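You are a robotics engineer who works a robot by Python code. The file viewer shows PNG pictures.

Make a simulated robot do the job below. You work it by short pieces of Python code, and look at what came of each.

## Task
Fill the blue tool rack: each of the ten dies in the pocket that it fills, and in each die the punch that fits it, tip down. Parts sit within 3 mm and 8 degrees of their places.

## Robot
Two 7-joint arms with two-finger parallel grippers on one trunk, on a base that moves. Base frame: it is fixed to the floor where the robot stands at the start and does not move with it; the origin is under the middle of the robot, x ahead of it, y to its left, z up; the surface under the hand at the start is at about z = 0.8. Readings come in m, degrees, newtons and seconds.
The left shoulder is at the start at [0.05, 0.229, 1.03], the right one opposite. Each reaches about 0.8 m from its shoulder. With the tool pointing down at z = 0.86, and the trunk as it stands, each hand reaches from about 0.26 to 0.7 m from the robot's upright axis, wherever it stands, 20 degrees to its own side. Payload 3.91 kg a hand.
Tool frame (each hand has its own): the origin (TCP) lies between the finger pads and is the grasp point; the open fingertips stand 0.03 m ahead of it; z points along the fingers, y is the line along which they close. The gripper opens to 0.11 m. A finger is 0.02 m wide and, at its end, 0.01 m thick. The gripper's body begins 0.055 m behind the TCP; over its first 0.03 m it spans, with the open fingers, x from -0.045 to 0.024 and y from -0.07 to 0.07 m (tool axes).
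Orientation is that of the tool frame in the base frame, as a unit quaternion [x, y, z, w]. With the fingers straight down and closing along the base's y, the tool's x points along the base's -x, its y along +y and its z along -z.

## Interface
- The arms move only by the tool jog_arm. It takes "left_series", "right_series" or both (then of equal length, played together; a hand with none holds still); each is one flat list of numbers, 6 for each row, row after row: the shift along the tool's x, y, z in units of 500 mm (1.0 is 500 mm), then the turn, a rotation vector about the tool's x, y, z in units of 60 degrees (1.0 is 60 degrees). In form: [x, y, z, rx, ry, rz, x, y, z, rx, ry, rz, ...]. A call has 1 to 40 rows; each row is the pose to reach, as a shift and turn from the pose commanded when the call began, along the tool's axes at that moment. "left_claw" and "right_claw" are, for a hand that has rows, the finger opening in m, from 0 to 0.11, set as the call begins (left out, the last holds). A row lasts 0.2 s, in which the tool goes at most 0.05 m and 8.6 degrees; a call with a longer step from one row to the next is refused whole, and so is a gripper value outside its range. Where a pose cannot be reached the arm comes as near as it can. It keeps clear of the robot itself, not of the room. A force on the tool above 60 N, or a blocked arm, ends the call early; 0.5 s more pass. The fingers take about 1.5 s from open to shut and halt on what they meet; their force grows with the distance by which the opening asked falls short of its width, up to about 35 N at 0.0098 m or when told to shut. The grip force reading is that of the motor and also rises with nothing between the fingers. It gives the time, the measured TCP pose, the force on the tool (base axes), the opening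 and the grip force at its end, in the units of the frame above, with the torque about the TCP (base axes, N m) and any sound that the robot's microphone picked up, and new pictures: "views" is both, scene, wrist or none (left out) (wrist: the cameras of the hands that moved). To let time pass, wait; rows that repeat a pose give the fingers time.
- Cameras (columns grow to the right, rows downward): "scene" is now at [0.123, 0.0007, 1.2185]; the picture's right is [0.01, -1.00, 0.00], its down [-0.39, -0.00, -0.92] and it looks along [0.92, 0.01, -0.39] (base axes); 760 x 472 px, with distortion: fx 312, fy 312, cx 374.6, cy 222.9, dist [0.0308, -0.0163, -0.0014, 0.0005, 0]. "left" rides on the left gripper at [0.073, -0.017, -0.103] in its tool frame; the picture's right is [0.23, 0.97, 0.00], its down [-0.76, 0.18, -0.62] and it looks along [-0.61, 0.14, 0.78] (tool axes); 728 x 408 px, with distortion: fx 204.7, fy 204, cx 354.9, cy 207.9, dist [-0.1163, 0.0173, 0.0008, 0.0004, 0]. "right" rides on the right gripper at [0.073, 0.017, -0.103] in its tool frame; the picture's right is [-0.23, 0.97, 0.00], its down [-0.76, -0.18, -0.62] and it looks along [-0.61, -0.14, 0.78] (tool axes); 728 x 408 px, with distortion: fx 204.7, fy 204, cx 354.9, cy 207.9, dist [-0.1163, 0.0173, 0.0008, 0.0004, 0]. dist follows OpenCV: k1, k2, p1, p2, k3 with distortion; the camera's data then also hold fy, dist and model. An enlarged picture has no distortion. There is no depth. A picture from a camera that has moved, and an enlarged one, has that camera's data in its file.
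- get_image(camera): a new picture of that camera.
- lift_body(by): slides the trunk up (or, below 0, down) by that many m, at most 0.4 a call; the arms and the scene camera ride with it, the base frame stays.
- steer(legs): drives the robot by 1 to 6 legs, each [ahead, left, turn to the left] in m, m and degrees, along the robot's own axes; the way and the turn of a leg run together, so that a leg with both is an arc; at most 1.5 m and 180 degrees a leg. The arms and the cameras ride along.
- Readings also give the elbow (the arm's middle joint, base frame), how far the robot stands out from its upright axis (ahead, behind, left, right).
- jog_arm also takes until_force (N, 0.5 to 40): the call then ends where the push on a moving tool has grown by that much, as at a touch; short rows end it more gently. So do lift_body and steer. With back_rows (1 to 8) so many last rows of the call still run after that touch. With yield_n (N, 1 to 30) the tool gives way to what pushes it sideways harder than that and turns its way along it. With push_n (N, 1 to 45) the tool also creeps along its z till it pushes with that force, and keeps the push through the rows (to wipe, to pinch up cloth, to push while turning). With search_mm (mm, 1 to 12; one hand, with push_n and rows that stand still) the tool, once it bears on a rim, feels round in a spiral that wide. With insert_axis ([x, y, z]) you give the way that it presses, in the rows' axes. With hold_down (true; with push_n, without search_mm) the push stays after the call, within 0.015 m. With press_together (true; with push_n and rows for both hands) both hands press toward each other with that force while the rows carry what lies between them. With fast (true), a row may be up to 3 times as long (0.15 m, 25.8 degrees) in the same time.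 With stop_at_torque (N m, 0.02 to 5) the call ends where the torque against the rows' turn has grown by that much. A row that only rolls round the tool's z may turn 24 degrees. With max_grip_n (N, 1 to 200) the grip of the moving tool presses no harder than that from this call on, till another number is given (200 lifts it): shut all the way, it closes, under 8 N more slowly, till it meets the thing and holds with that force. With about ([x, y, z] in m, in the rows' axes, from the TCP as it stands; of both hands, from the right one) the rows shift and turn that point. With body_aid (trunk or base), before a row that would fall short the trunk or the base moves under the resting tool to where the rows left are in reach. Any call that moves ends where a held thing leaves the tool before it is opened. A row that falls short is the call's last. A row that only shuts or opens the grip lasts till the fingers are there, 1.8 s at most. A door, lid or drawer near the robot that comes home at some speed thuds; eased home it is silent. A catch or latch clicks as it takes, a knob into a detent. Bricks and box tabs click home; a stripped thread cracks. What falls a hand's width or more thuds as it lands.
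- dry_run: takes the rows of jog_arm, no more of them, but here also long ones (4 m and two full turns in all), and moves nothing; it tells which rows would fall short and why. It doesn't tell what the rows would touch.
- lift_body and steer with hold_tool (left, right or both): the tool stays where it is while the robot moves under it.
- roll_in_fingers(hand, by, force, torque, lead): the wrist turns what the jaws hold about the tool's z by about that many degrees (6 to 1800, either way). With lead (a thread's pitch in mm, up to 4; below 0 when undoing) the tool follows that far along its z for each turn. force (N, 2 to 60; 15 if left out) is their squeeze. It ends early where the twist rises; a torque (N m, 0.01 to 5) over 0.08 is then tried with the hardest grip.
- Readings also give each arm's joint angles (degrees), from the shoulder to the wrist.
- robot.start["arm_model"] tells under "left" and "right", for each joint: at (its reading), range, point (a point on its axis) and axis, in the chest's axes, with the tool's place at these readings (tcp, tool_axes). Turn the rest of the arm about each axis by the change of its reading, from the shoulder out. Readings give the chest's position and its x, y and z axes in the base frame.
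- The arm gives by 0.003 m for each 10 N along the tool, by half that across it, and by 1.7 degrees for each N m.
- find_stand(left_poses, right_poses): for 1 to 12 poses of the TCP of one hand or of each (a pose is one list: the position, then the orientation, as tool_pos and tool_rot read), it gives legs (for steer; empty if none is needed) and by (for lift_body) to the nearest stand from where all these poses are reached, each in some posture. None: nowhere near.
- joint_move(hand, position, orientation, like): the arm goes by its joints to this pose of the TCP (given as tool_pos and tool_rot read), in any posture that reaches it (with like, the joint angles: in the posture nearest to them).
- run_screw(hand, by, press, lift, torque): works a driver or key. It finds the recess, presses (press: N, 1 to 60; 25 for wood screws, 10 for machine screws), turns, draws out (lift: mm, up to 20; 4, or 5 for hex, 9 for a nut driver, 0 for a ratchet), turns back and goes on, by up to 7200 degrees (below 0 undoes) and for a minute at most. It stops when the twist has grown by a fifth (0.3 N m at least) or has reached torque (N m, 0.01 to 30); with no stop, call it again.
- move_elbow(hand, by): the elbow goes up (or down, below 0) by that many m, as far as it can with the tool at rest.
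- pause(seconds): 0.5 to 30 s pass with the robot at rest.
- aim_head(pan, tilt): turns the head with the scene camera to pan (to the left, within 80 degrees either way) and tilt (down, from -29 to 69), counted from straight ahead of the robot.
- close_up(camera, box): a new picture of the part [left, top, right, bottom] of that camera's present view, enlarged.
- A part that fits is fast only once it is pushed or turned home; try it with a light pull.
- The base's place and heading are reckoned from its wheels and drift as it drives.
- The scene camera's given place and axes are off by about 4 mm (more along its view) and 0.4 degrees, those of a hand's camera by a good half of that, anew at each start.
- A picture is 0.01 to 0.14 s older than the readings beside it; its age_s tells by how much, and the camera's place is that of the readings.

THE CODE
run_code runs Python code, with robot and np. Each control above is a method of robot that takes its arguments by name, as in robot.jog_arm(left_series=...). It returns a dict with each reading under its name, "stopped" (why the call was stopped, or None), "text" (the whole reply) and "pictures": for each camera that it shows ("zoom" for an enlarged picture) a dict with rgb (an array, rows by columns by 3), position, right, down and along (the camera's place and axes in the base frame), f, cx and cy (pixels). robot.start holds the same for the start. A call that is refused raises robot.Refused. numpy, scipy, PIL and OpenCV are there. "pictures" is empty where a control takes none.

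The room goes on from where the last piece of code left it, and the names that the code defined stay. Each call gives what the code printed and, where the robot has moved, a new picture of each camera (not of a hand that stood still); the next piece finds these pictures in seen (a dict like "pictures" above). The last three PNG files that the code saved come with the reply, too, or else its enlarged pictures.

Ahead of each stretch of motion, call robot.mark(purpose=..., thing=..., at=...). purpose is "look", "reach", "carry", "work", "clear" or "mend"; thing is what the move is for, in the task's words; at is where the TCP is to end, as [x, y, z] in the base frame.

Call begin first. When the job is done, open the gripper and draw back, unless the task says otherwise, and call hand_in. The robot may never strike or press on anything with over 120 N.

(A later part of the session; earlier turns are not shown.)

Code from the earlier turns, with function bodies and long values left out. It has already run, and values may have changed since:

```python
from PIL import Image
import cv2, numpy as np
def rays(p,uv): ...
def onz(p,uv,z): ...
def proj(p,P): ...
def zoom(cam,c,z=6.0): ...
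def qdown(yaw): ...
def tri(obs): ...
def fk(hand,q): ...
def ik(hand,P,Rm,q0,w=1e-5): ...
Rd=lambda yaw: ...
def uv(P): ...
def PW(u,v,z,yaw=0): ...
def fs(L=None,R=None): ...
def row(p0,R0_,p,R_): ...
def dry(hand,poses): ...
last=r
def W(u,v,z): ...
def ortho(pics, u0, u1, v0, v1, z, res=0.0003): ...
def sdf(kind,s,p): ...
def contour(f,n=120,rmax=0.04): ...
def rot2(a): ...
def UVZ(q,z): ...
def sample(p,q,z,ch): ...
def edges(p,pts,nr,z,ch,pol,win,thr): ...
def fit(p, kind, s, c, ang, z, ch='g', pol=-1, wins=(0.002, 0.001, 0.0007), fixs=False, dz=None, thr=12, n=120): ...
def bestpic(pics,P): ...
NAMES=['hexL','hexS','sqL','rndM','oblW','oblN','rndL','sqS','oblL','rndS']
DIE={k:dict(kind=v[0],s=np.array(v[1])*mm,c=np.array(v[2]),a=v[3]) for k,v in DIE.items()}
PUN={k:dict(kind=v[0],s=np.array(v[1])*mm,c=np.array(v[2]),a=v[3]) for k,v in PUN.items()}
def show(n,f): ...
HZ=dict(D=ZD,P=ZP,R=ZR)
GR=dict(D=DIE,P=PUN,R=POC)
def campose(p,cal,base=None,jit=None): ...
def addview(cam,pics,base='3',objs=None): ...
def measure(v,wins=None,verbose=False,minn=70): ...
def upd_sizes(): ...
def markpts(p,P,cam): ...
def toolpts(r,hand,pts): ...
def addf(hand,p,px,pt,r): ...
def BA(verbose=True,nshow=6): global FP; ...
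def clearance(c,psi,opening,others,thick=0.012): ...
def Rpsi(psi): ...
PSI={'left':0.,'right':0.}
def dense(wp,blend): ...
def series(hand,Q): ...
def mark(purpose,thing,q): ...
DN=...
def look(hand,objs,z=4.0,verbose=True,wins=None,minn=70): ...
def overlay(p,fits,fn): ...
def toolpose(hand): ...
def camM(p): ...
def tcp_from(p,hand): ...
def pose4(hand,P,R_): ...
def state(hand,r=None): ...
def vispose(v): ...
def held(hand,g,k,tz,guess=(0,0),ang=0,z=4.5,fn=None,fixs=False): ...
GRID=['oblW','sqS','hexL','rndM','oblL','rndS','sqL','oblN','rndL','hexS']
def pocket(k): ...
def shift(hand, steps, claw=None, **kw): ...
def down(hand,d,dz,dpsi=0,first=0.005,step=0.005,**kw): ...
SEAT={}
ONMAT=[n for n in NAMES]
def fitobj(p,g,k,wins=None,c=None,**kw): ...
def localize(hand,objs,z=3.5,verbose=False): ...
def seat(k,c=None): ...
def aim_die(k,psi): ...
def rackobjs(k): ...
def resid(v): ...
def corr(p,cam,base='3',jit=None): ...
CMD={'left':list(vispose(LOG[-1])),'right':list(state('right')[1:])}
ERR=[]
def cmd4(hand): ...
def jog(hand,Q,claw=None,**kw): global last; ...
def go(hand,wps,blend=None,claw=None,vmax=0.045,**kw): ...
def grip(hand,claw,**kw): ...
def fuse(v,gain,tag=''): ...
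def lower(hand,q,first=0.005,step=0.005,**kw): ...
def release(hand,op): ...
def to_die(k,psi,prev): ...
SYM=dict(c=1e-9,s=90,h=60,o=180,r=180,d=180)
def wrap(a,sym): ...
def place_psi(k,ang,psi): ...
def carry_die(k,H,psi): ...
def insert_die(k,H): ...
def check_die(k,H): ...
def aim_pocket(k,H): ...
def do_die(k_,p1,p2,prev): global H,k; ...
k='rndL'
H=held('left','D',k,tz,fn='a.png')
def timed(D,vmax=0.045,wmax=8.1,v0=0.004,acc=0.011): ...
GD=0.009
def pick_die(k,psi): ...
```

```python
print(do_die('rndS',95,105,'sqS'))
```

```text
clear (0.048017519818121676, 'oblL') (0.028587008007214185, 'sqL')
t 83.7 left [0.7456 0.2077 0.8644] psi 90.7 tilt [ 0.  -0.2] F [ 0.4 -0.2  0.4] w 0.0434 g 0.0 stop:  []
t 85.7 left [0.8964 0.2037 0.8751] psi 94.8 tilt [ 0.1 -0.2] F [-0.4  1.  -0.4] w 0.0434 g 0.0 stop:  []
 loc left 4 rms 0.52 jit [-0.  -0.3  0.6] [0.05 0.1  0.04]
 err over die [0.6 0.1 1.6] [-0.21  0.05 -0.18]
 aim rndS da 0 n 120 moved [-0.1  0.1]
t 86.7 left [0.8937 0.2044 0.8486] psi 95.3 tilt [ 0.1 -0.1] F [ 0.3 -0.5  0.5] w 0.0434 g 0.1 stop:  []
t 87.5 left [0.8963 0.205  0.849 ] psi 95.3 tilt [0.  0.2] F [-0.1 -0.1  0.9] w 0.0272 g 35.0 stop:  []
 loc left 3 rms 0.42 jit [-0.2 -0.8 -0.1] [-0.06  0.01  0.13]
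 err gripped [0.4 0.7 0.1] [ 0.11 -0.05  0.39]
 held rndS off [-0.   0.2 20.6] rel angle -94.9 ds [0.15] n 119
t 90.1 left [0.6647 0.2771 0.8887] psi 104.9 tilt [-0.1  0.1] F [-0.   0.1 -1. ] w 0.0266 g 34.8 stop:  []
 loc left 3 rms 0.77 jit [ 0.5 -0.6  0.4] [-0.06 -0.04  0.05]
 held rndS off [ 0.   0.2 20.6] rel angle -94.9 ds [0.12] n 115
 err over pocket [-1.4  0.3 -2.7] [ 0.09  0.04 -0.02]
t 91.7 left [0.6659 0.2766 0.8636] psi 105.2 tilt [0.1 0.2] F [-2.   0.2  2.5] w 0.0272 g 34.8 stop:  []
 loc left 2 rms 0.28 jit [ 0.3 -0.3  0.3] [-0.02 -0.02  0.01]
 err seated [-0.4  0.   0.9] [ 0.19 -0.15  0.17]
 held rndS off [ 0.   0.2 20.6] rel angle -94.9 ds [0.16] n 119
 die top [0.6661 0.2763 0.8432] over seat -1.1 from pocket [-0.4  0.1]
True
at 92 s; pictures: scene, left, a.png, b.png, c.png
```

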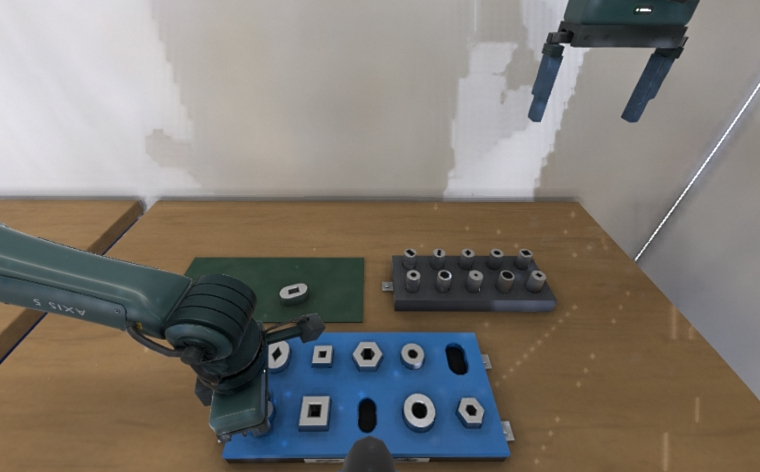

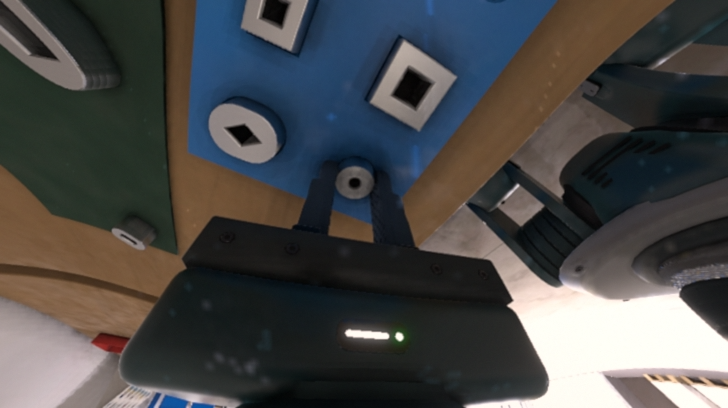

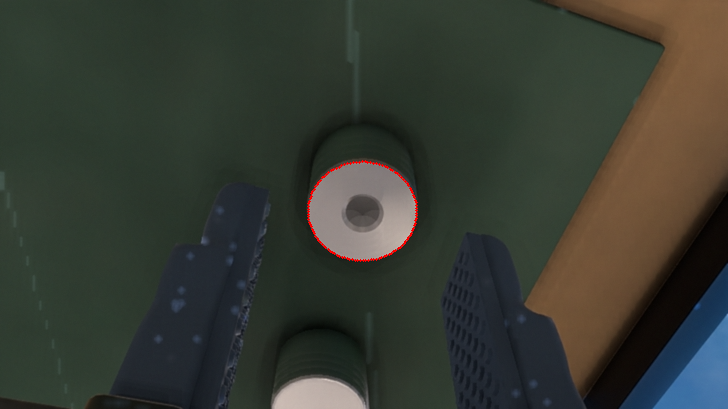

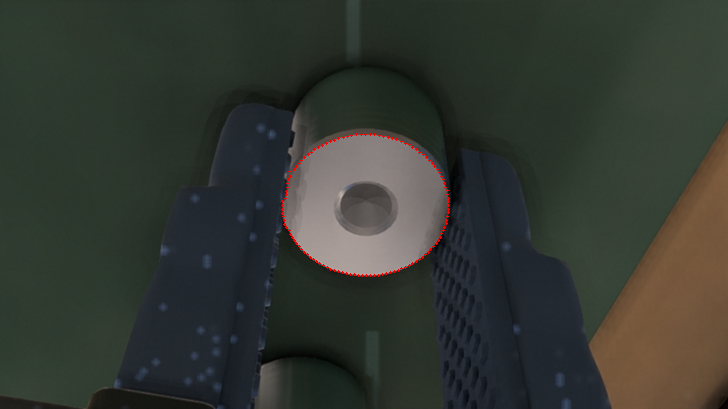

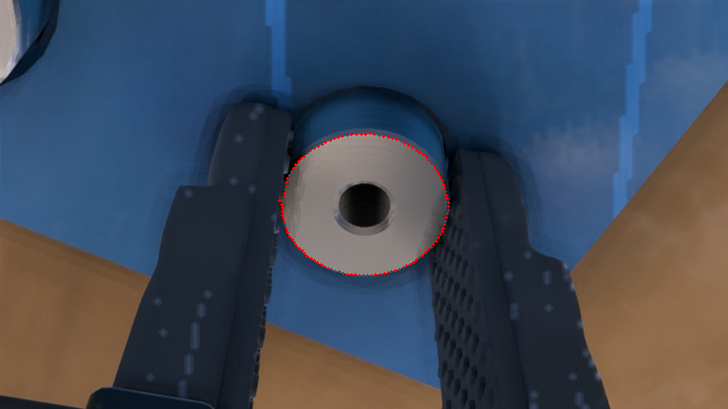

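```python
def go(hand,wps,blend=None,claw=None,vmax=0.045,**kw):
    blend=blend or [(0.03,0.03)]*(len(wps)-1)
    Q=timed(dense([cmd4(hand)]+list(wps),blend),vmax); assert len(Q)<=40,len(Q)
    p0,R0_=CMD[hand]; t=robot.dry_run(**{hand+'_series':[float(x) for q in Q for x in row(p0,R0_,W(*q[:3]),Rpsi(q[3]))]})['text']
    assert 'every row is in reach' in t,t
    r=jog(hand,Q,claw,**kw); assert not r['stopped'],r['stopped']; return r
print(do_die('oblL',111.5,180.9,'rndS'))
```

```text
clear (0.1649922950125248, 'oblN') (0.02080153500437429, 'oblW')
t 92.9 left [0.666  0.2766 0.8636] psi 105.2 tilt [0.2 0.2] F [-0.4 -0.1  0.4] w 0.0451 g 0.1 stop:  []
t 95.4 left [0.8835 0.2833 0.8744] psi 111.5 tilt [0. 0.] F [ 0.2 -0.1  0.6] w 0.0451 g 0.0 stop:  []
 loc left 5 rms 0.57 jit [0.2 0.5 1. ] [0.1 0.1 0. ]
 err over die [0.1 0.7 1.3] [0.1  0.08 0.02]
 aim oblL da -0.1 n 108 moved [-0.1 -0. ]
t 96.4 left [0.8839 0.2846 0.8491] psi 111.5 tilt [0.1 0. ] F [-0.2  0.1  0.4] w 0.0451 g 0.0 stop:  []
t 97.1 left [0.8838 0.2844 0.849 ] psi 111.5 tilt [0.2 0. ] F [-0.3 -0.2 -0.4] w 0.0294 g 35.0 stop:  []
 loc left 2 rms 0.63 jit [-0.1 -0.5  0.2] [-0.02  0.06  0.12]
 err gripped [0.3 0.6 0.6] [-0.02 -0.12  0.23]
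 held oblL off [ 0.3  0.1 21.1] rel angle -179.9 ds [-0.48  0.72] n 107
t 100.1 left [ 0.7506 -0.0015  0.892 ] psi 180.8 tilt [0.1 0.1] F [-0.4 -0.1 -1.3] w 0.0294 g 35.4 stop:  []
 loc left 6 rms 0.48 jit [ 0.1 -0.7 -0.1] [-0.05  0.    0.09]
 held oblL off [ 0.4  0.1 21.1] rel angle -179.9 ds [-0.37  0.64] n 101
 err over pocket [ 0.3 -0.2 -0.3] [ 0.04 -0.1   0.14]
t 101.6 left [ 0.7501 -0.0004  0.8654] psi 180.7 tilt [0.1 0.1] F [0.4 1.1 1.9] w 0.0294 g 35.2 stop:  []
 loc left 4 rms 0.64 jit [-0.  -1.3 -0.4] [-0.09  0.05  0.11]
 err seated [-0.3  0.1  1.7] [ 0.   -0.09  0.05]
 held oblL off [ 0.4  0.1 21.1] rel angle -179.9 ds [-0.4   0.72] n 102
 die top [ 0.7505 -0.0022  0.8441] over seat -0.3 from pocket [-0.2  0.1]
True
at 102 s; pictures: scene, left, a.png, b.png, c.png
```

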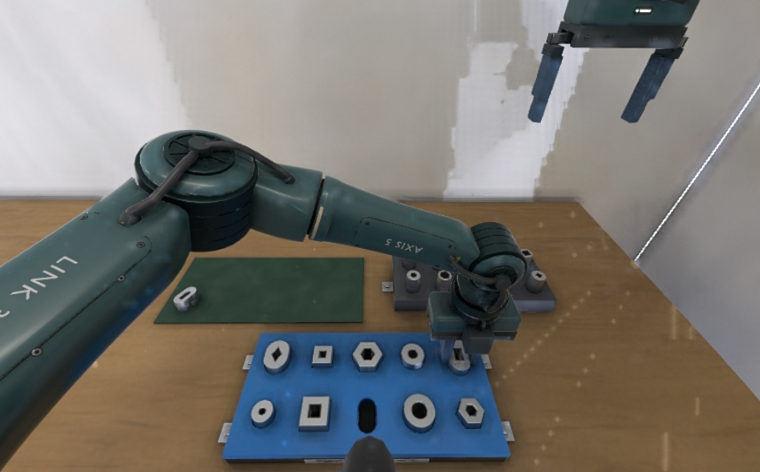

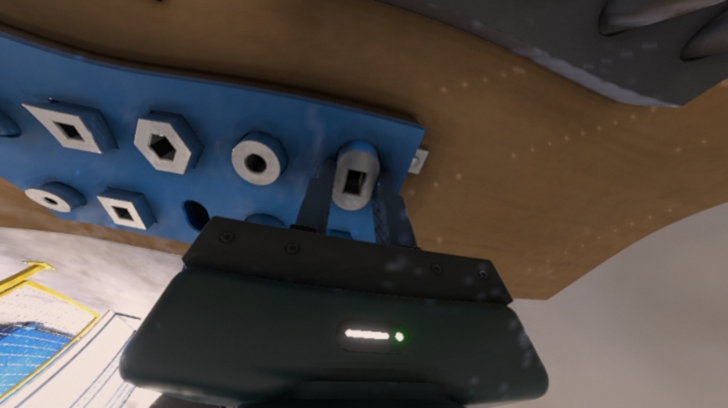

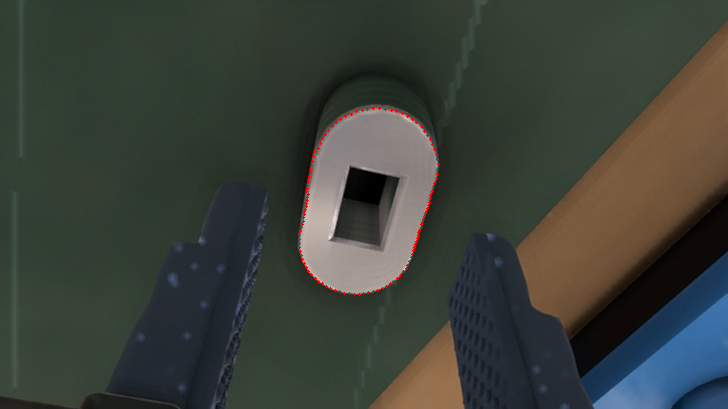

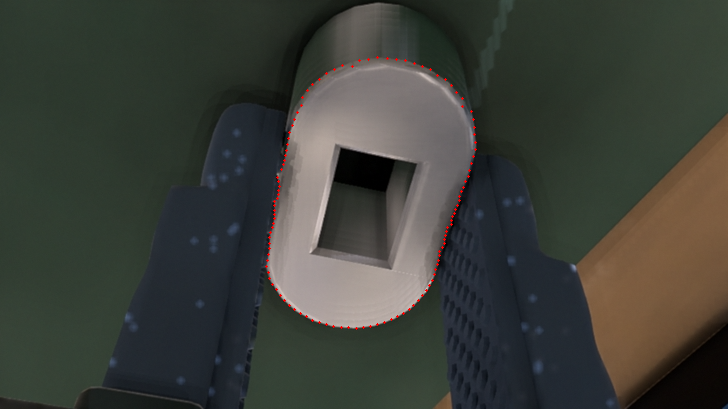

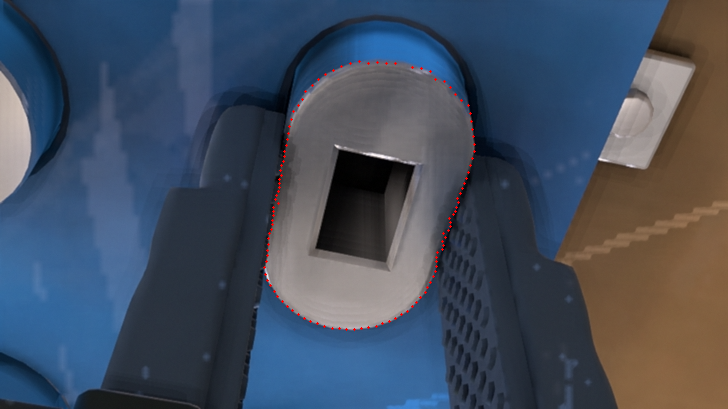

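```python
print(do_die('oblN',151.7,180.9,'oblL'))
```

```text
clear None (0.01997044331020726, 'rndM')
t 102.6 left [ 0.7501 -0.0006  0.8656] psi 180.7 tilt [0.1 0. ] F [ 0.8  0.6 -0.1] w 0.0414 g 0.1 stop:  []
t 106.2 left [0.8709 0.484  0.8724] psi 151.5 tilt [-0.  -0.2] F [ 0.1  1.1 -0.3] w 0.0414 g 0.1 stop:  []
 loc left 3 rms 0.67 jit [ 0.6 -0.3  0.4] [-0.08  0.05  0.02]
 err over die [ 0.4 -0.  -1.4] [-0.34  0.02 -0.14]
 aim oblN da -0.2 n 120 moved [-0.1 -0. ]
t 107.3 left [0.8695 0.4837 0.851 ] psi 151.7 tilt [-0.  -0.3] F [ 0.8 -0.8  0. ] w 0.0414 g 0.2 stop:  []
t 108.0 left [0.8701 0.484  0.8501] psi 151.5 tilt [-0.1  0.4] F [ 0.1 -0.2 -0.5] w 0.0231 g 35.0 stop:  []
 loc left 1 rms 0.42 jit [ 0.4 -0.6  0.3] [-0.07  0.04  0.12]
 held oblN off [ 0.2  0.1 21.9] rel angle -179.7 ds [-0.3   0.67] n 98
t 111.2 left [0.6682 0.1362 0.8917] psi 180.3 tilt [0.2 0.2] F [-0.   0.6 -2. ] w 0.0231 g 34.5 stop:  []
 loc left 8 rms 0.47 jit [0.9 0.1 0.7] [ 0.01 -0.1   0.11]
 held oblN off [ 1.1 -0.1 21.9] rel angle -180.1 ds [-0.36  0.04] n 90
 err over pocket [ 0.9 -0.2 -0.7] [ 0.22 -0.33 -0.22]
t 112.8 left [0.6668 0.1364 0.8677] psi 180.8 tilt [0.1 0.2] F [1.5 2.  9.6] w 0.0231 g 35.3 stop:  []
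 loc left 8 rms 0.47 jit [ 1.  -0.2  0.1] [-0.04 -0.09  0.05]
 err seated [ 0.  -0.2  3.4] [ 0.16 -0.21  0.05]
 held oblN off [ 1.1 -0.  21.9] rel angle -179.9 ds [-0.44  0.16] n 95
 die top [0.6692 0.1363 0.8457] over seat 1.4 from pocket [ 0.6 -0. ]
True
at 113 s; pictures: scene, left, a.png, b.png, c.png
```

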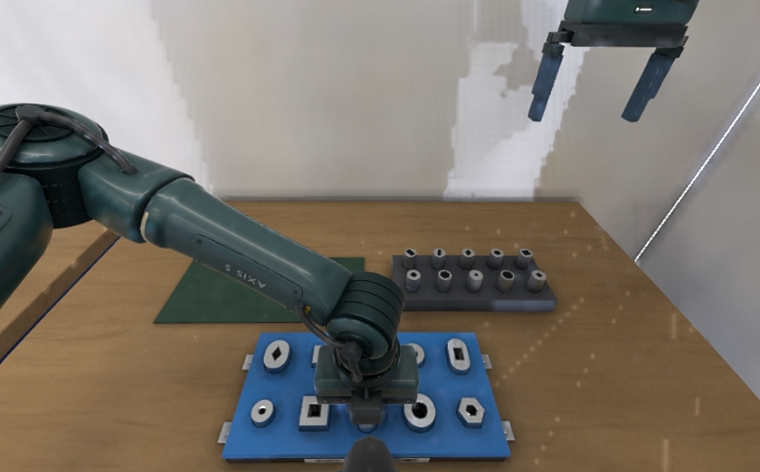

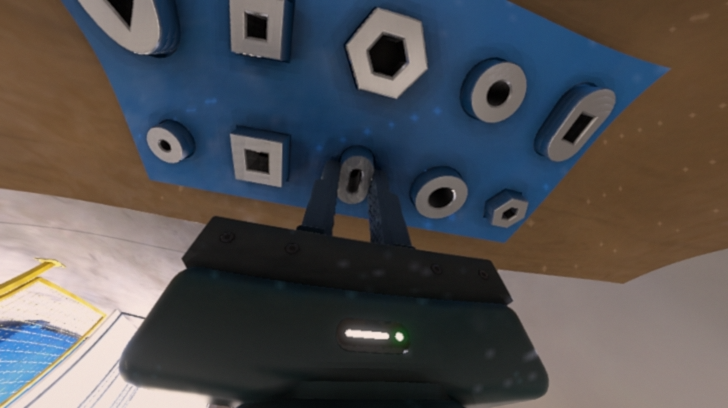

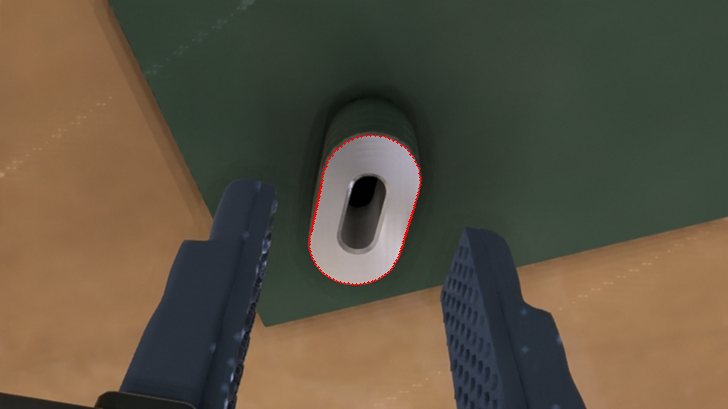

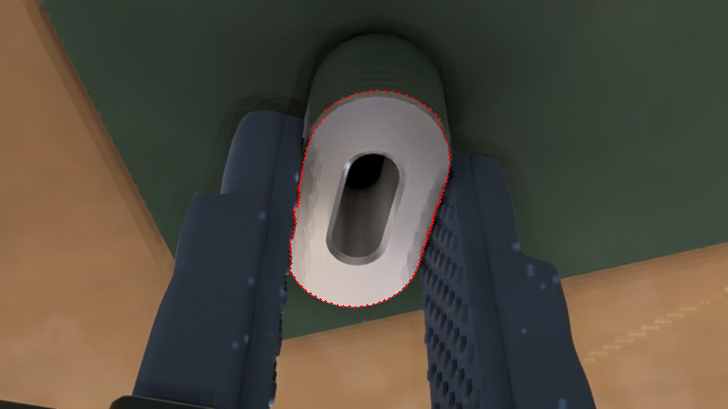

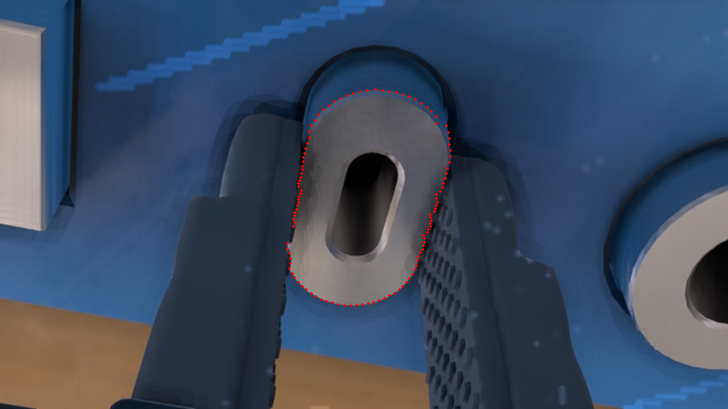

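```python
def resample(s0,Q,N):
    A=np.vstack([s0,Q]); t=np.linspace(0,len(Q),N+1)[1:]
    return np.array([[np.interp(x,np.arange(len(A)),A[:,j]) for j in range(4)] for x in t])
def go2(wl,bl,wr,br,**kw):
    global last
    Q={'left':timed(dense([cmd4('left')]+wl,bl)),'right':timed(dense([cmd4('right')]+wr,br))}; N=max(len(q) for q in Q.values()); ser={}
    for h in Q:
        Q[h]=resample(cmd4(h),Q[h],N); ser[h+'_series']=[float(x) for q in Q[h] for x in row(*CMD[h],W(*q[:3]),Rpsi(q[3]))]
    t=robot.dry_run(**ser)['text']; assert 'every row is in reach' in t,t
    r=robot.jog_arm(**ser,**kw); last=r; assert not r['stopped'],r['stopped']
    for h in Q: PSI[h]=Q[h][-1][3]; CMD[h]=[W(*Q[h][-1][:3]),Rpsi(Q[h][-1][3])]; print(h,state(h)[0],r[h+'_width'])
s=cmd4('left'); mark('clear','narrow oblong die',s[:3]); release('left',0.040)
CMD['right']=list(state('right')[1:]); print(cmd4('right'))
k='rndL'; c=PUN[k]['c']; PG=0.022
mark('reach','large round punch',[c[0],c[1],HZ['P']+0.03-PG])
go2([[s[0],s[1],0.93,s[3]],[0.70,0.55,0.93,182]],[(0.03,0.06)],[[c[0],c[1],0.99,-30],[c[0],c[1],HZ['P']+0.03+0.016,-30]],[(0.1,0.05)],right_claw=0.040)
Z4={n:zoom('scene',c_) for n,c_ in dict(r1=(300,355),r2=(370,355),r3=(435,355),r4=(290,410),r5=(367,410),r6=(445,410)).items()}
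Image.fromarray(ortho([corr(p,'scene') for p in Z4.values()],0.63,0.79,-0.04,0.315,HZ['S'],0.00025)).save('a.png')
```

```text
t 113.6 left [0.6669 0.1362 0.8672] psi 180.8 tilt [0.2 0.1] F [-1.2 -0.7  0. ] w 0.0404 g 0.0 stop:  []
[ 0.8936 -0.134   1.1885  0.3896]
left [  0.6981   0.5496   0.9289 182.1643] 0.0404
right [  0.8916  -0.1194   0.9159 -29.852 ] 0.04
at 117 s; pictures: scene, right, left, a.png
```

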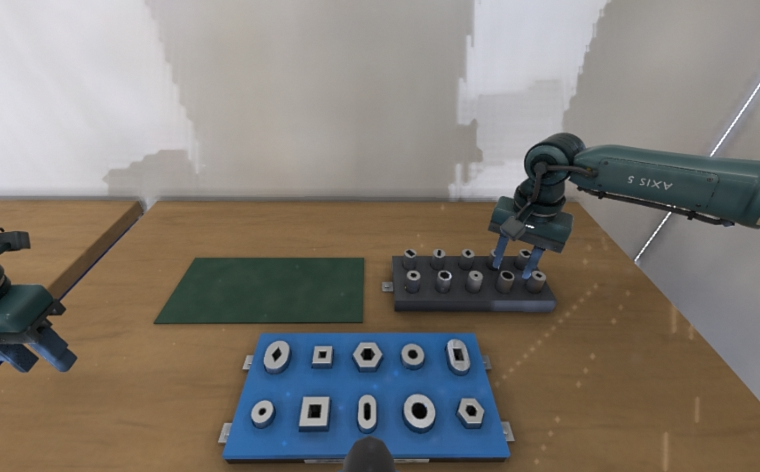

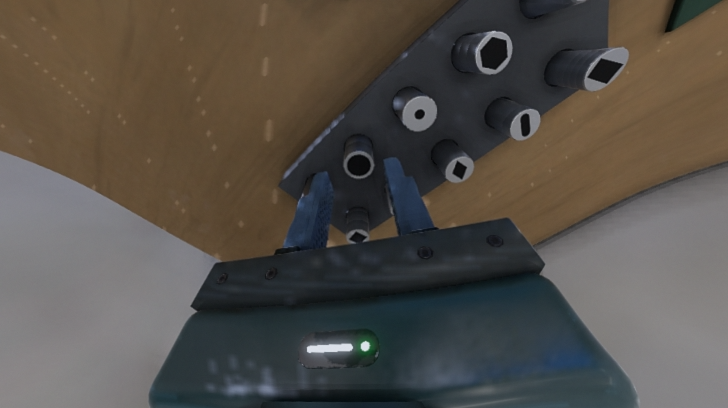

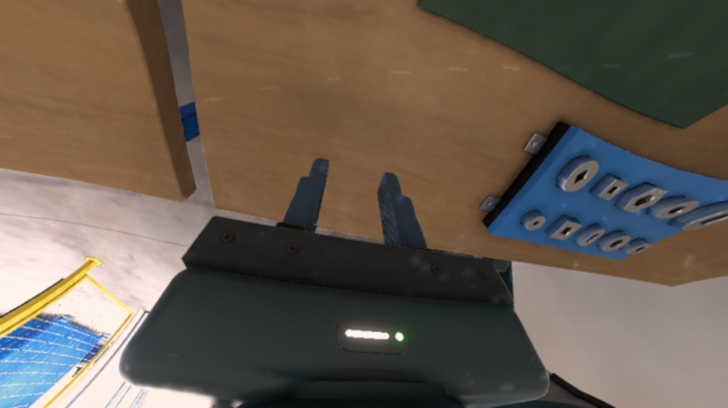

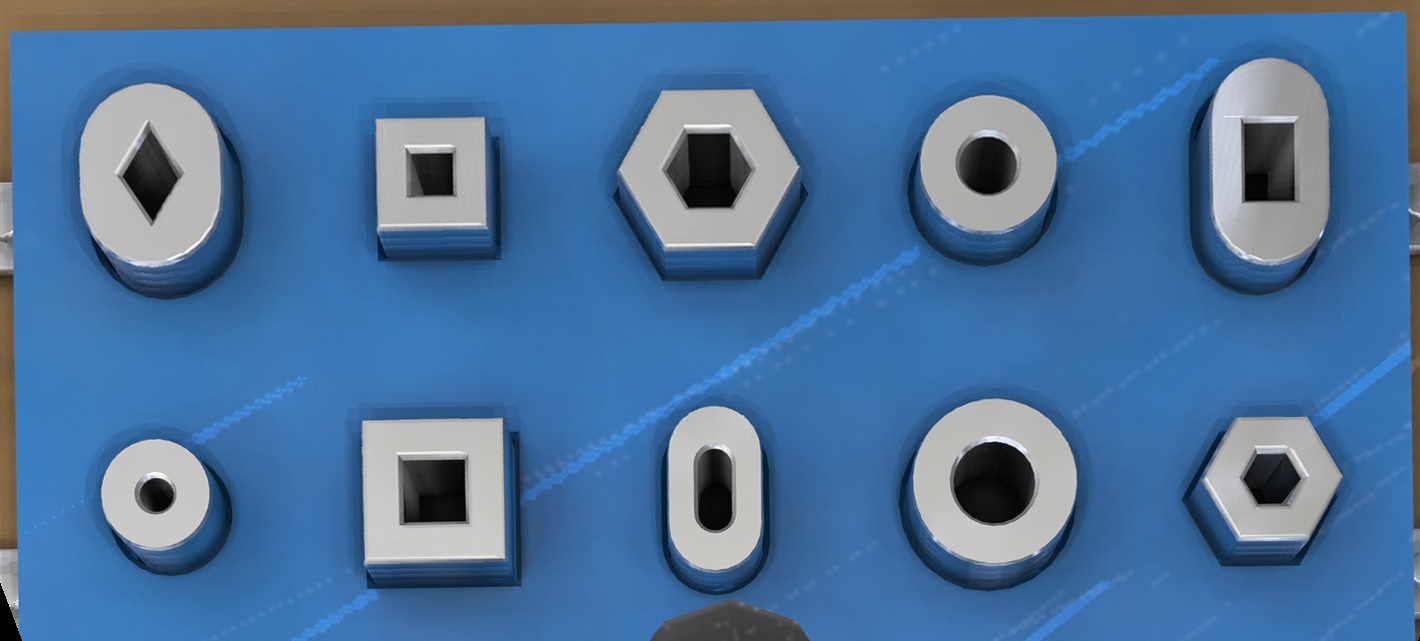

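```python
HOL={}; GR['H']=HOL; HZ['H']=HZ['S']-0.0012
ps=[corr(p,'scene') for p in Z4.values()]
img=ortho(ps,0.63,0.79,-0.04,0.315,HZ['H'],0.00025); dl=[]
for n in GRID:
    p=bestpic(ps,UVZ(SEAT[n]['c'],HZ['S'])); f=fitobj(p,'S',n)
    h=fit(p,PUN[n]['kind'],PUN[n]['s']+0.001,f['c'],f['a'],HZ['H'],pol=1,wins=(0.0012,0.0008,0.0005))
    print(n,'outer',((f['c']-pocket(n)[0])*1e3).round(2),round(f['a'],1),f['n'],'hole',((h['c']-pocket(n)[0])*1e3).round(2),round(h['a'],1),((h['s']-PUN[n]['s'])*1e3).round(2),h['n'],' left est',((SEAT[n]['c']-pocket(n)[0])*1e3).round(1))
    HOL[n]=dict(kind=PUN[n]['kind'],s=h['s'],c=h['c'],a=h['a'],outer=f)
    for e in h['E']: cv2.circle(img,(int(round((0.315-e[1])/0.00025)),int(round((0.79-e[0])/0.00025))),1,(255,0,0),-1)
Image.fromarray(img).save('a.png')
v=look('right',[('P',n) for n in NAMES],wins=(0.003,0.0015,0.0008)); BA(nshow=1)
```

```text
oblW outer [-0.13  0.19] 0.7 100 hole [0.41 0.17] 1.6 [1.81 2.82] 118  left est [-0.  -0.2]
sqS outer [-0.48 -0.12] 0.8 119 hole [-0.39 -0.13] 0.7 [1.59] 120  left est [-0.9  0.3]
hexL outer [-0.53  0.36] 0.8 120 hole [-0.44  0.31] 0.6 [1.52] 120  left est [-0.3  0.2]
rndM outer [-0.34  0.38] 0.9 113 hole [-0.31  0.41] 1.0 [1.55] 112  left est [0. 0.]
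oblL outer [-1.04 -0.23] 0.6 115 hole [-0.45  0.1 ] 0.6 [2.23 1.63] 119  left est [-0.2  0.1]
rndS outer [0.29 0.11] 0.9 116 hole [0.02 0.25] 1.0 [1.98] 102  left est [-0.4  0.1]
sqL outer [0.2  0.52] 1.1 112 hole [0.28 0.51] 1.0 [1.5] 120  left est [ 0.1 -0.2]
oblN outer [-0.48  0.11] 0.5 119 hole [-0.81  0.11] 0.4 [1.44 2.3 ] 116  left est [ 0.6 -0. ]
rndL outer [0.22 0.06] 0.7 114 hole [0.27 0.05] 0.7 [1.41] 120  left est [ 0.2 -0.1]
hexS outer [-0.33  0.68] 0.9 102 hole [0.15 0.33] 1.1 [1.47] 118  left est [0.4 0.5]
P hexL [-0.9  0.1] 0.1 [0.] 120 
P sqL [-0.8 -0.1] 0.1 [0.] 105 
P rndM [0.  1.2] 0.0 [-0.7] 28 BAD
P oblW [-0.9  0.1] -0.0 [0.1 0.1] 120 
P oblN [-1.  0.] -0.1 [0.1 0.1] 120 
P rndL [-0.8  0. ] -0.0 [0.1] 120 
P sqS [1.6 1.9] -12.7 [1.8] 33 BAD
P oblL [-1.  -0.1] -0.1 [0.1 0.1] 120 
P rndS [-0.8  0.1] -0.0 [0.1] 120 
z {'D': 0.8282, 'P': 0.8694, 'R': 0.8331, 'S': 0.8444, 'H': 0.8432} sd [1.2 1.2 1.2] xy sd [0.8 0.7] fp [0.0096 0.0552 0.0299] ferms 0.45
scene [ 0.9 -2.  -1.1] [ 0.03  0.33 -0.37] sd [0.9 1.1 1.1]
left [ 0.7 -1.4 -3.5] [-0.13 -0.12 -0.02] sd [0.3 0.6 1. ]
right [-1.1 -1.5  1.3] [ 0.14 -0.27 -0.06] sd [0.3 0.6 1. ]
right 3 7 rms 0.12 jit [ 0.4 -0.3 -0.1] [ 0.03 -0.07  0.01]
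at 117 s; pictures: a.png
```

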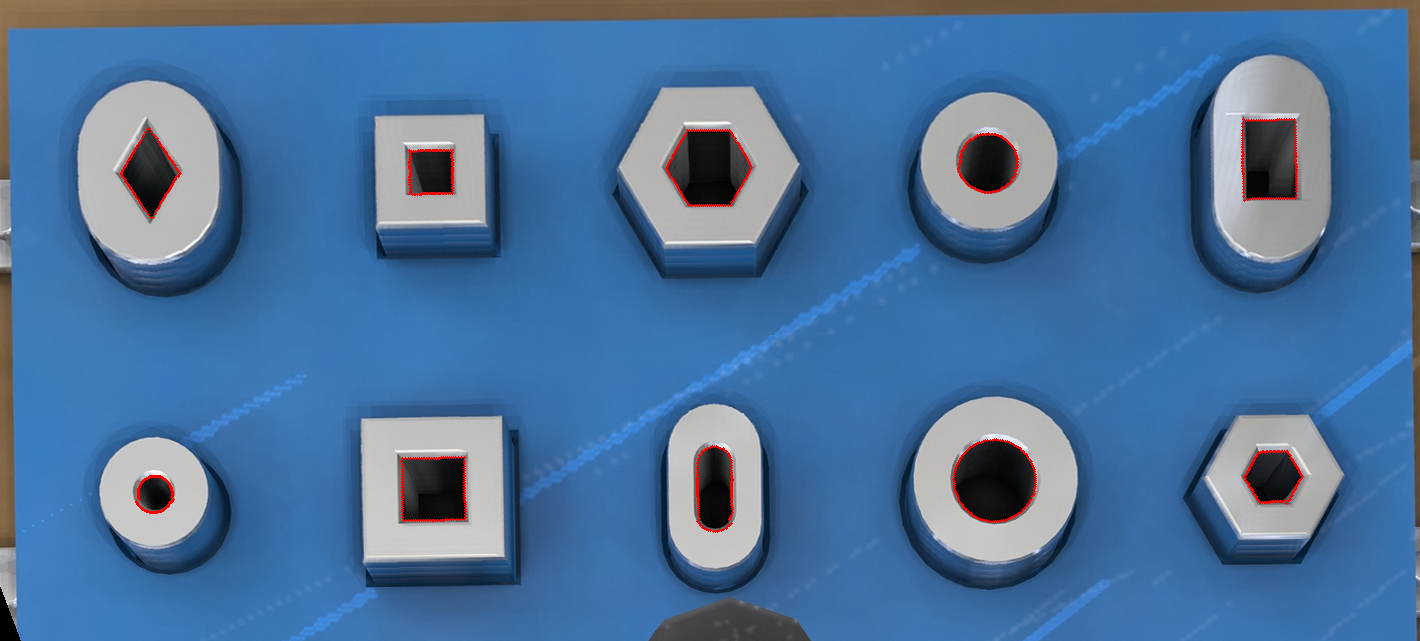

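```python
for n in GRID:
    c=(HOL[n]['c']+HOL[n]['outer']['c'])/2; HOL[n]['c']=c; SEAT[n]['c']=c.copy(); HOL[n]['a']=SEAT[n]['a']=(HOL[n]['a']+HOL[n]['outer']['a'])/2
TOP={}; GR['T']=TOP; HZ['T']=0.888; INSTAND=list(NAMES)
_f2=fitobj
def fitobj(p,g,k,wins=None,c=None,**kw):
    if g in 'HT':
        d=GR[g][k]; return fit(p,d['kind'],d['s'],d['c'] if c is None else c,d['a'],HZ[g],pol=1,wins=wins or (0.002,0.001,0.0006),thr=8,**kw)
    return _f2(p,g,k,wins,c,**kw)
def standobjs(): return [('P',n) for n in INSTAND]+[('H',n) for n in ('oblL','rndM') if n not in TOP]
def pick_punch(k,psi):
    v=localize('right',standobjs(),z=4); fuse(v,0.6,'over punch')
    p=corr(v['pics'][v['objs'].index(('P',k))],'right','3',v['jit']); f=fitobj(p,'P',k); overlay(p,[f],'a.png')
    print(' aim',k,'n',f['n'],'moved',((f['c']-PUN[k]['c'])*1e3).round(1),round(f['a']-PUN[k]['a'],1))
    assert f['n']>90 and np.linalg.norm(f['c']-PUN[k]['c'])<0.002 and np.linalg.norm(ERR[-1][2])<4.8
    c=f['c']; z0=cmd4('right')[2]; z1=HZ['P']+0.03-PG-0.0005
    jog('right',[[c[0],c[1],z0+(z1-z0)*t,psi] for t in (0.22,0.55,0.85,1)])
    grip('right',0.0); INSTAND.remove(k)
    v=localize('right',standobjs(),z=4)
    if v and len(v['obs'])>=2: fuse(v,0.3,'gripped'); P,R_=vispose(v)
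    else: P,R_=state('right')[1:]
    tz=P[2]-HZ['P']; H=held('right','P',k,tz,ang=PUN[k]['a']-psi,fn='b.png',z=5); H['tz']=tz
    ax=R_.inv().apply([0,0,-1]); H['ax']=np.array([ax[0],0,1.]); print(' axis in tool',np.degrees(ax[:2]).round(2))
    assert abs(last['right_width']-0.024)<0.003
    return H
PL=0.066
def punch_psi(k,ang,psi): return psi if PUN[k]['kind']=='c' else psi+wrap(HOL[k]['a']-(psi+ang),SYM[PUN[k]['kind']])
def tipxy(k,H,psi): return HOL[k]['c']-uv(Rpsi(psi).apply(H['off']+H['ax']*PL))[0][:2]
def carry_punch(k,H,psi,gap=0.012):
    s=cmd4('right'); psi=punch_psi(k,H['ang'],psi); t=tipxy(k,H,psi); tz=H['tz']
    zc=HZ['T']+0.014+PL+tz; zh=HZ['S']+gap+PL+tz
    mark('carry',DN[k].replace('oblong','oblong die\'s')+' punch',[t[0],t[1],HZ['T']+tz])
    go('right',[[s[0],s[1],zc,s[3]],[t[0],t[1],zc,psi],[t[0],t[1],zh,psi]],blend=[(0.025,0.035),(0.03,0.02)])
k='rndL'; H=pick_punch(k,-30); carry_punch(k,H,-30,gap=0.018)
P,R_=state('right')[1:]; X=P+R_.apply([0,0,0.05])
full=robot.get_image(camera='left')['pictures']['left']; q=proj(corr(full,'left'),X)[0]; print(q)
ZLs=zoom('left',q,6); Image.fromarray(ZLs['rgb']).save('a.png')
ZRs=zoom('right',(358,165),4); Image.fromarray(ZRs['rgb']).save('c.png')
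```

```text
loc right 7 rms 0.11 jit [ 0.5 -0.1 -0. ] [ 0.02 -0.06  0.01]
 err over punch [-0.3 -1.5  0.5] [-0.06  0.04  0.16]
 aim rndL n 120 moved [0. 0.] 0.0
t 118.0 right [ 0.8922 -0.1184  0.8772] psi -29.7 tilt [ 0. -0.] F [ 0.7  0.3 -0.3] w 0.04 g 0.2 stop:  []
t 118.8 right [ 0.8918 -0.1193  0.8767] psi -30.1 tilt [-0.1 -0.1] F [0.3 0.3 0.3] w 0.0242 g 34.8 stop:  []
 loc right 4 rms 0.14 jit [0.7 1.1 1.3] [ 0.04 -0.15  0.03]
 err gripped [ 0.5 -0.1  1.2] [ 0.01 -0.03 -0.09]
 held rndL off [ 0.5 -0.1  8.7] rel angle 30.0 ds [0.08] n 120
 axis in tool [ 0.02 -0.03]
t 121.9 right [0.6693 0.0673 0.936 ] psi -30.1 tilt [-0.1 -0.1] F [-0.1 -0.2 -1.3] w 0.0242 g 34.8 stop:  []
[645.2288 265.2059]
at 122 s; pictures: scene, right, b.png, a.png, c.png
```

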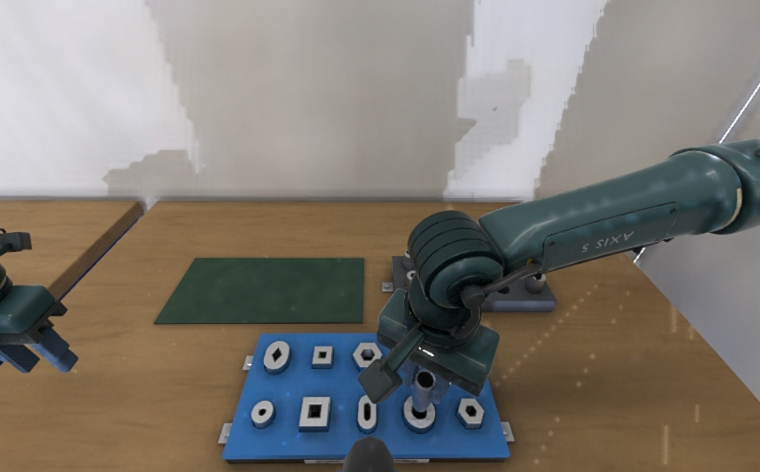

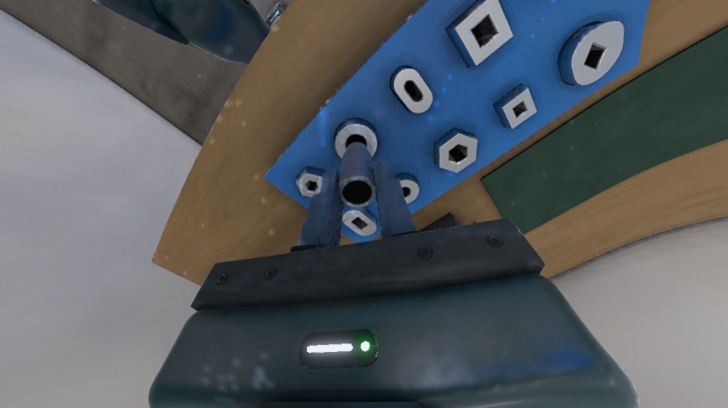

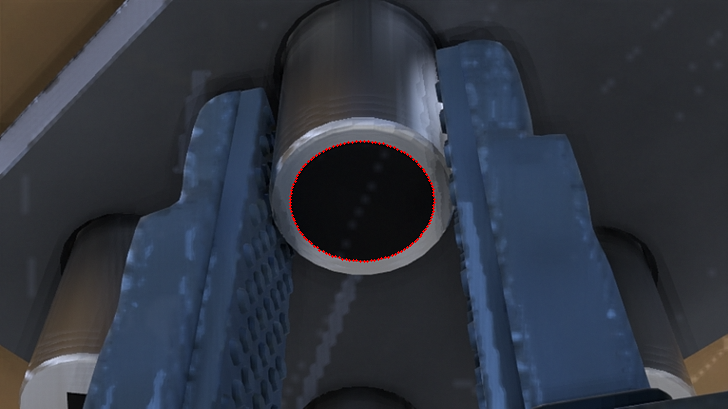

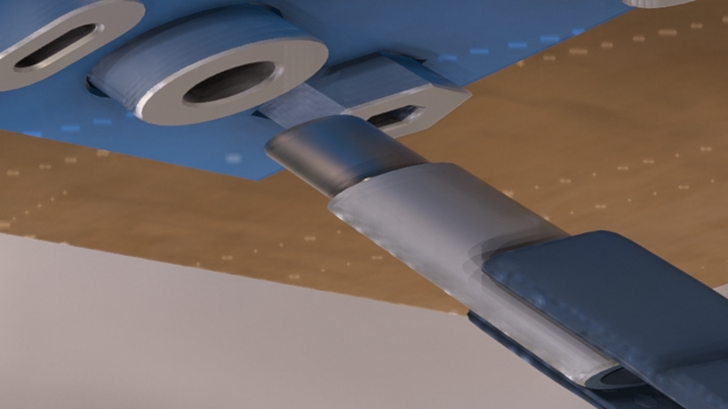

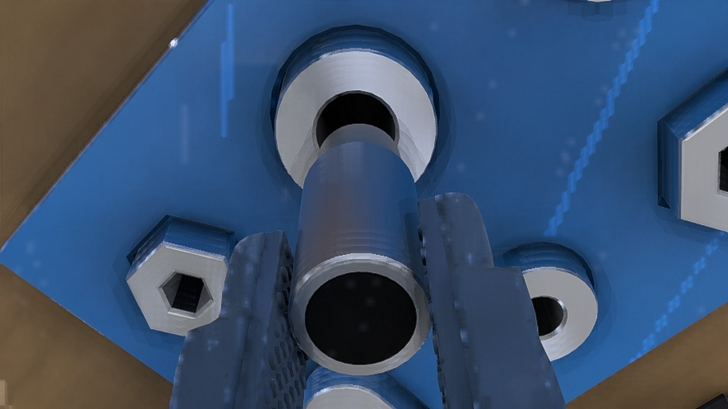

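```python
def dieobjs(k): return [('H',n) for n in NAMES if n!=k and n not in TOP]+[('S',n) for n in NAMES if n!=k and n not in TOP]+[('T',n) for n in TOP]+[('P',n) for n in INSTAND if n in ('hexS','hexL','oblL')]
v=localize('right',dieobjs(k),z=4); resid(v); P,R_=vispose(v); print(pose4('right',P,R_))
H2=held('right','P',k,H['tz'],guess=H['off'][:2],ang=H['ang'],z=5)
def ring(c,r,z,n=60): a=np.linspace(0,2*np.pi,n); return UVZ(np.c_[c[0]+r*np.cos(a),c[1]+r*np.sin(a)],z)
def draw(im,p,P,col): cv2.polylines(im,[np.round(proj(p,P)*16).astype(np.int32)],False,col,1,cv2.LINE_AA,4)
def side(p,c,z0=0.835,z1=0.94,hw=0.03,res=0.00015):
    d=UVZ(c,0)-np.array(p['position']); d[2]=0; d/=np.linalg.norm(d); e=np.cross(d,[0,0,1.])
    zz,xx=np.meshgrid(np.arange(z1,z0,-res),np.arange(-hw,hw,res),indexing='ij')
    Pw=UVZ(c,0)+xx[...,None]*e+zz[...,None]*np.array([0,0,1.]); q=proj(p,Pw.reshape(-1,3)).reshape(zz.shape+(2,)).astype(np.float32)
    im=cv2.remap(p['rgb'],q[...,0],q[...,1],cv2.INTER_CUBIC)
    for z in np.arange(0.84,z1,0.01): y=int((z1-z)/res); cv2.line(im,(0,y),(25,y),(255,255,0),1); cv2.putText(im,'%.2f'%z,(27,y+4),0,0.4,(255,255,0),1)
    im[::6,int(hw/res)]=(255,0,0); return im
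pl=corr(ZLs,'left'); im=side(pl,HOL[k]['c'])
pr=corr(ZRs,'right','3',v['jit']); im2=ZRs['rgb'].copy()
top=uv(P+R_.apply(H2['off']))[0]; print('top',top,'hole',HOL[k]['c'])
for L_,r_,col in ((0.0,0.012,(255,0,0)),(0.046,0.012,(255,255,0)),(0.066,0.0095,(0,255,0))):
    cc=uv(P+R_.apply(H2['off']+H['ax']*L_))[0]; draw(im2,pr,ring(cc,r_,cc[2]),col)
draw(im2,pr,ring(HOL[k]['c'],0.0205,HZ['S']),(255,0,255))
Image.fromarray(im).save('a.png'); Image.fromarray(im2[:,180:560]).resize((760,818),Image.LANCZOS).save('b.png')
```

```text
loc right 13 rms 1.18 jit [ 0.9 -0.5  1.4] [ 0.02 -0.24  0.01]
   H hexL [-0.1 -0.1] 116 [-0.2]
   H hexS [ 0.1 -0. ] 106 [-0.]
   H sqL [-0.1 -0.1] 118 [-0.2]
   H oblW [ 0.1 -0. ] 120 [-0.2 -0.4]
   H oblN [-0.2  0.6] 106 [ 1.  -0.4]
   H sqS [0.4 0.7] 89 [1.2]
   H oblL [-0.  -0.1] 120 [-0.7 -0.2]
   S hexL [-0.2 -0.1] 110 [-1.]
   S sqL [-0.2 -0.2] 94 [-0.8]
   S oblW [-0.1 -0.2] 106 [-0.8 -0.9]
   S oblN [ 0. -0.] 120 [-0.4 -0.8]
   S sqS [-0.2 -0.2] 94 [-0.6]
   S oblL [-0.2  0.4] 103 [ 0.2 -0.7]
[  0.6706   0.067    0.9375 -30.0966]
 held rndL off [ 0.5 -0.1  8.7] rel angle 30.0 ds [0.07] n 120
top [0.6702 0.0672 0.9288] hole [0.6699 0.0664]
at 122 s; pictures: a.png, b.png
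```

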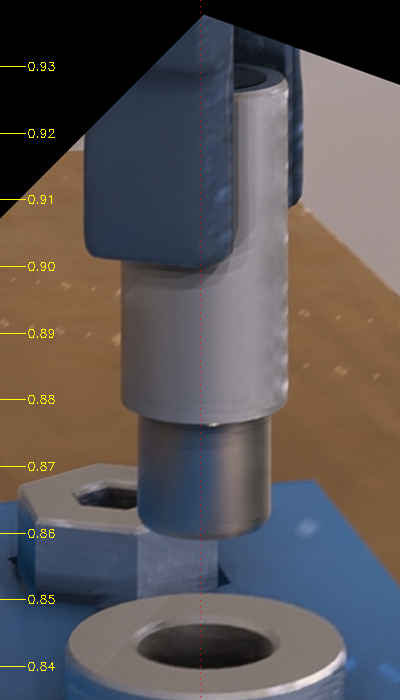

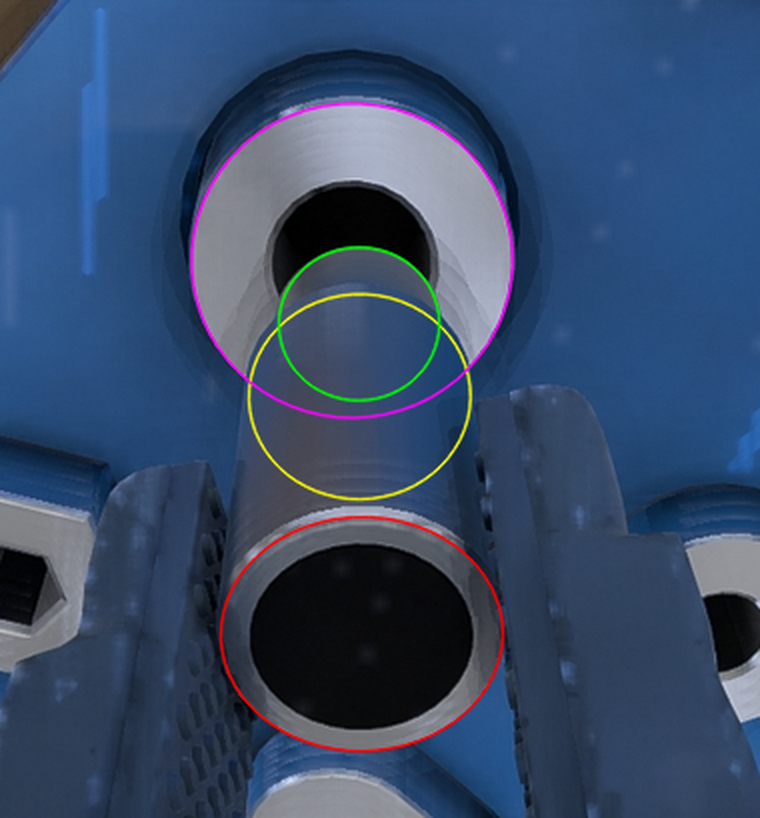

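```python
HZ['T']=HZ['S']+0.048
def aim_hole(k,H):
    v=localize('right',dieobjs(k),z=4); assert len(v['obs'])>=3
    H2=held('right','P',k,H['tz'],guess=H['off'][:2],ang=H['ang'],z=5,fn='c.png')
    assert np.linalg.norm(H['off']-H2['off'])<0.0007 and abs(H['ang']-H2['ang'])<2 and np.all(abs(H['f']['s']-H2['f']['s'])<0.0003)
    H['off']=H2['off']; H['ang']=H2['ang']; fuse(v,0.6,'over hole'); assert np.linalg.norm(ERR[-1][2])<4.5
def check_punch(k,H):
    v=localize('right',dieobjs(k),z=4); P,R_=vispose(v); fuse(v,0.0,'seated')
    H3=held('right','P',k,H['tz'],guess=H['off'][:2],ang=H['ang'],z=5)
    top=uv(P+R_.apply(H3['off']))[0]; a=pose4('right',P,R_)[3]+H3['ang']
    print(' punch top',top,'over seat',round((top[2]-HZ['T'])*1e3,1),'from hole',((top[:2]-HOL[k]['c'])*1e3).round(1),'angle',round(wrap(a-HOL[k]['a'],SYM[PUN[k]['kind']]),1))
    full=robot.get_image(camera='left')['pictures']['left']; q=proj(corr(full,'left'),UVZ(HOL[k]['c'],0.87))[0]
    Image.fromarray(side(corr(zoom('left',q,5),'left'),HOL[k]['c'],z0=0.825,z1=0.91,res=0.0002)).save('c.png')
    ok=abs(top[2]-HZ['T'])<0.0025
    if ok: TOP[k]=dict(kind=PUN[k]['kind'],s=PUN[k]['s'],c=top[:2],a=a)
    return ok
def insert_punch(k,H):
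    psi=punch_psi(k,H['ang'],cmd4('right')[3]); t=tipxy(k,H,psi)
    lower('right',[t[0],t[1],HZ['T']+H['tz']-0.0015,psi],until_force=12)
    return check_punch(k,H)
fuse(v,0.6,'over hole'); H['off']=H2['off']; print(insert_punch(k,H))
```

```text
err over hole [0.2 0.8 0.4] [ 0.04 -0.07 -0.1 ]
t 123.8 right [0.6692 0.0664 0.8999] psi -30.1 tilt [-0.2 -0.1] F [-0.1 -0.7 -0.1] w 0.0242 g 34.9 stop:  []
 loc right 7 rms 0.99 jit [ 1.3 -0.3  1.2] [ 0.01 -0.2   0.05]
 err seated [0.4 0.2 1.7] [ 0.03 -0.01  0.03]
 held rndL off [ 0.5 -0.1  8.7] rel angle 30.0 ds [0.07] n 120
 punch top [0.6704 0.0666 0.8925] over seat 0.2 from hole [0.5 0.2] angle 0.0
True
at 124 s; pictures: scene, right, c.png
```

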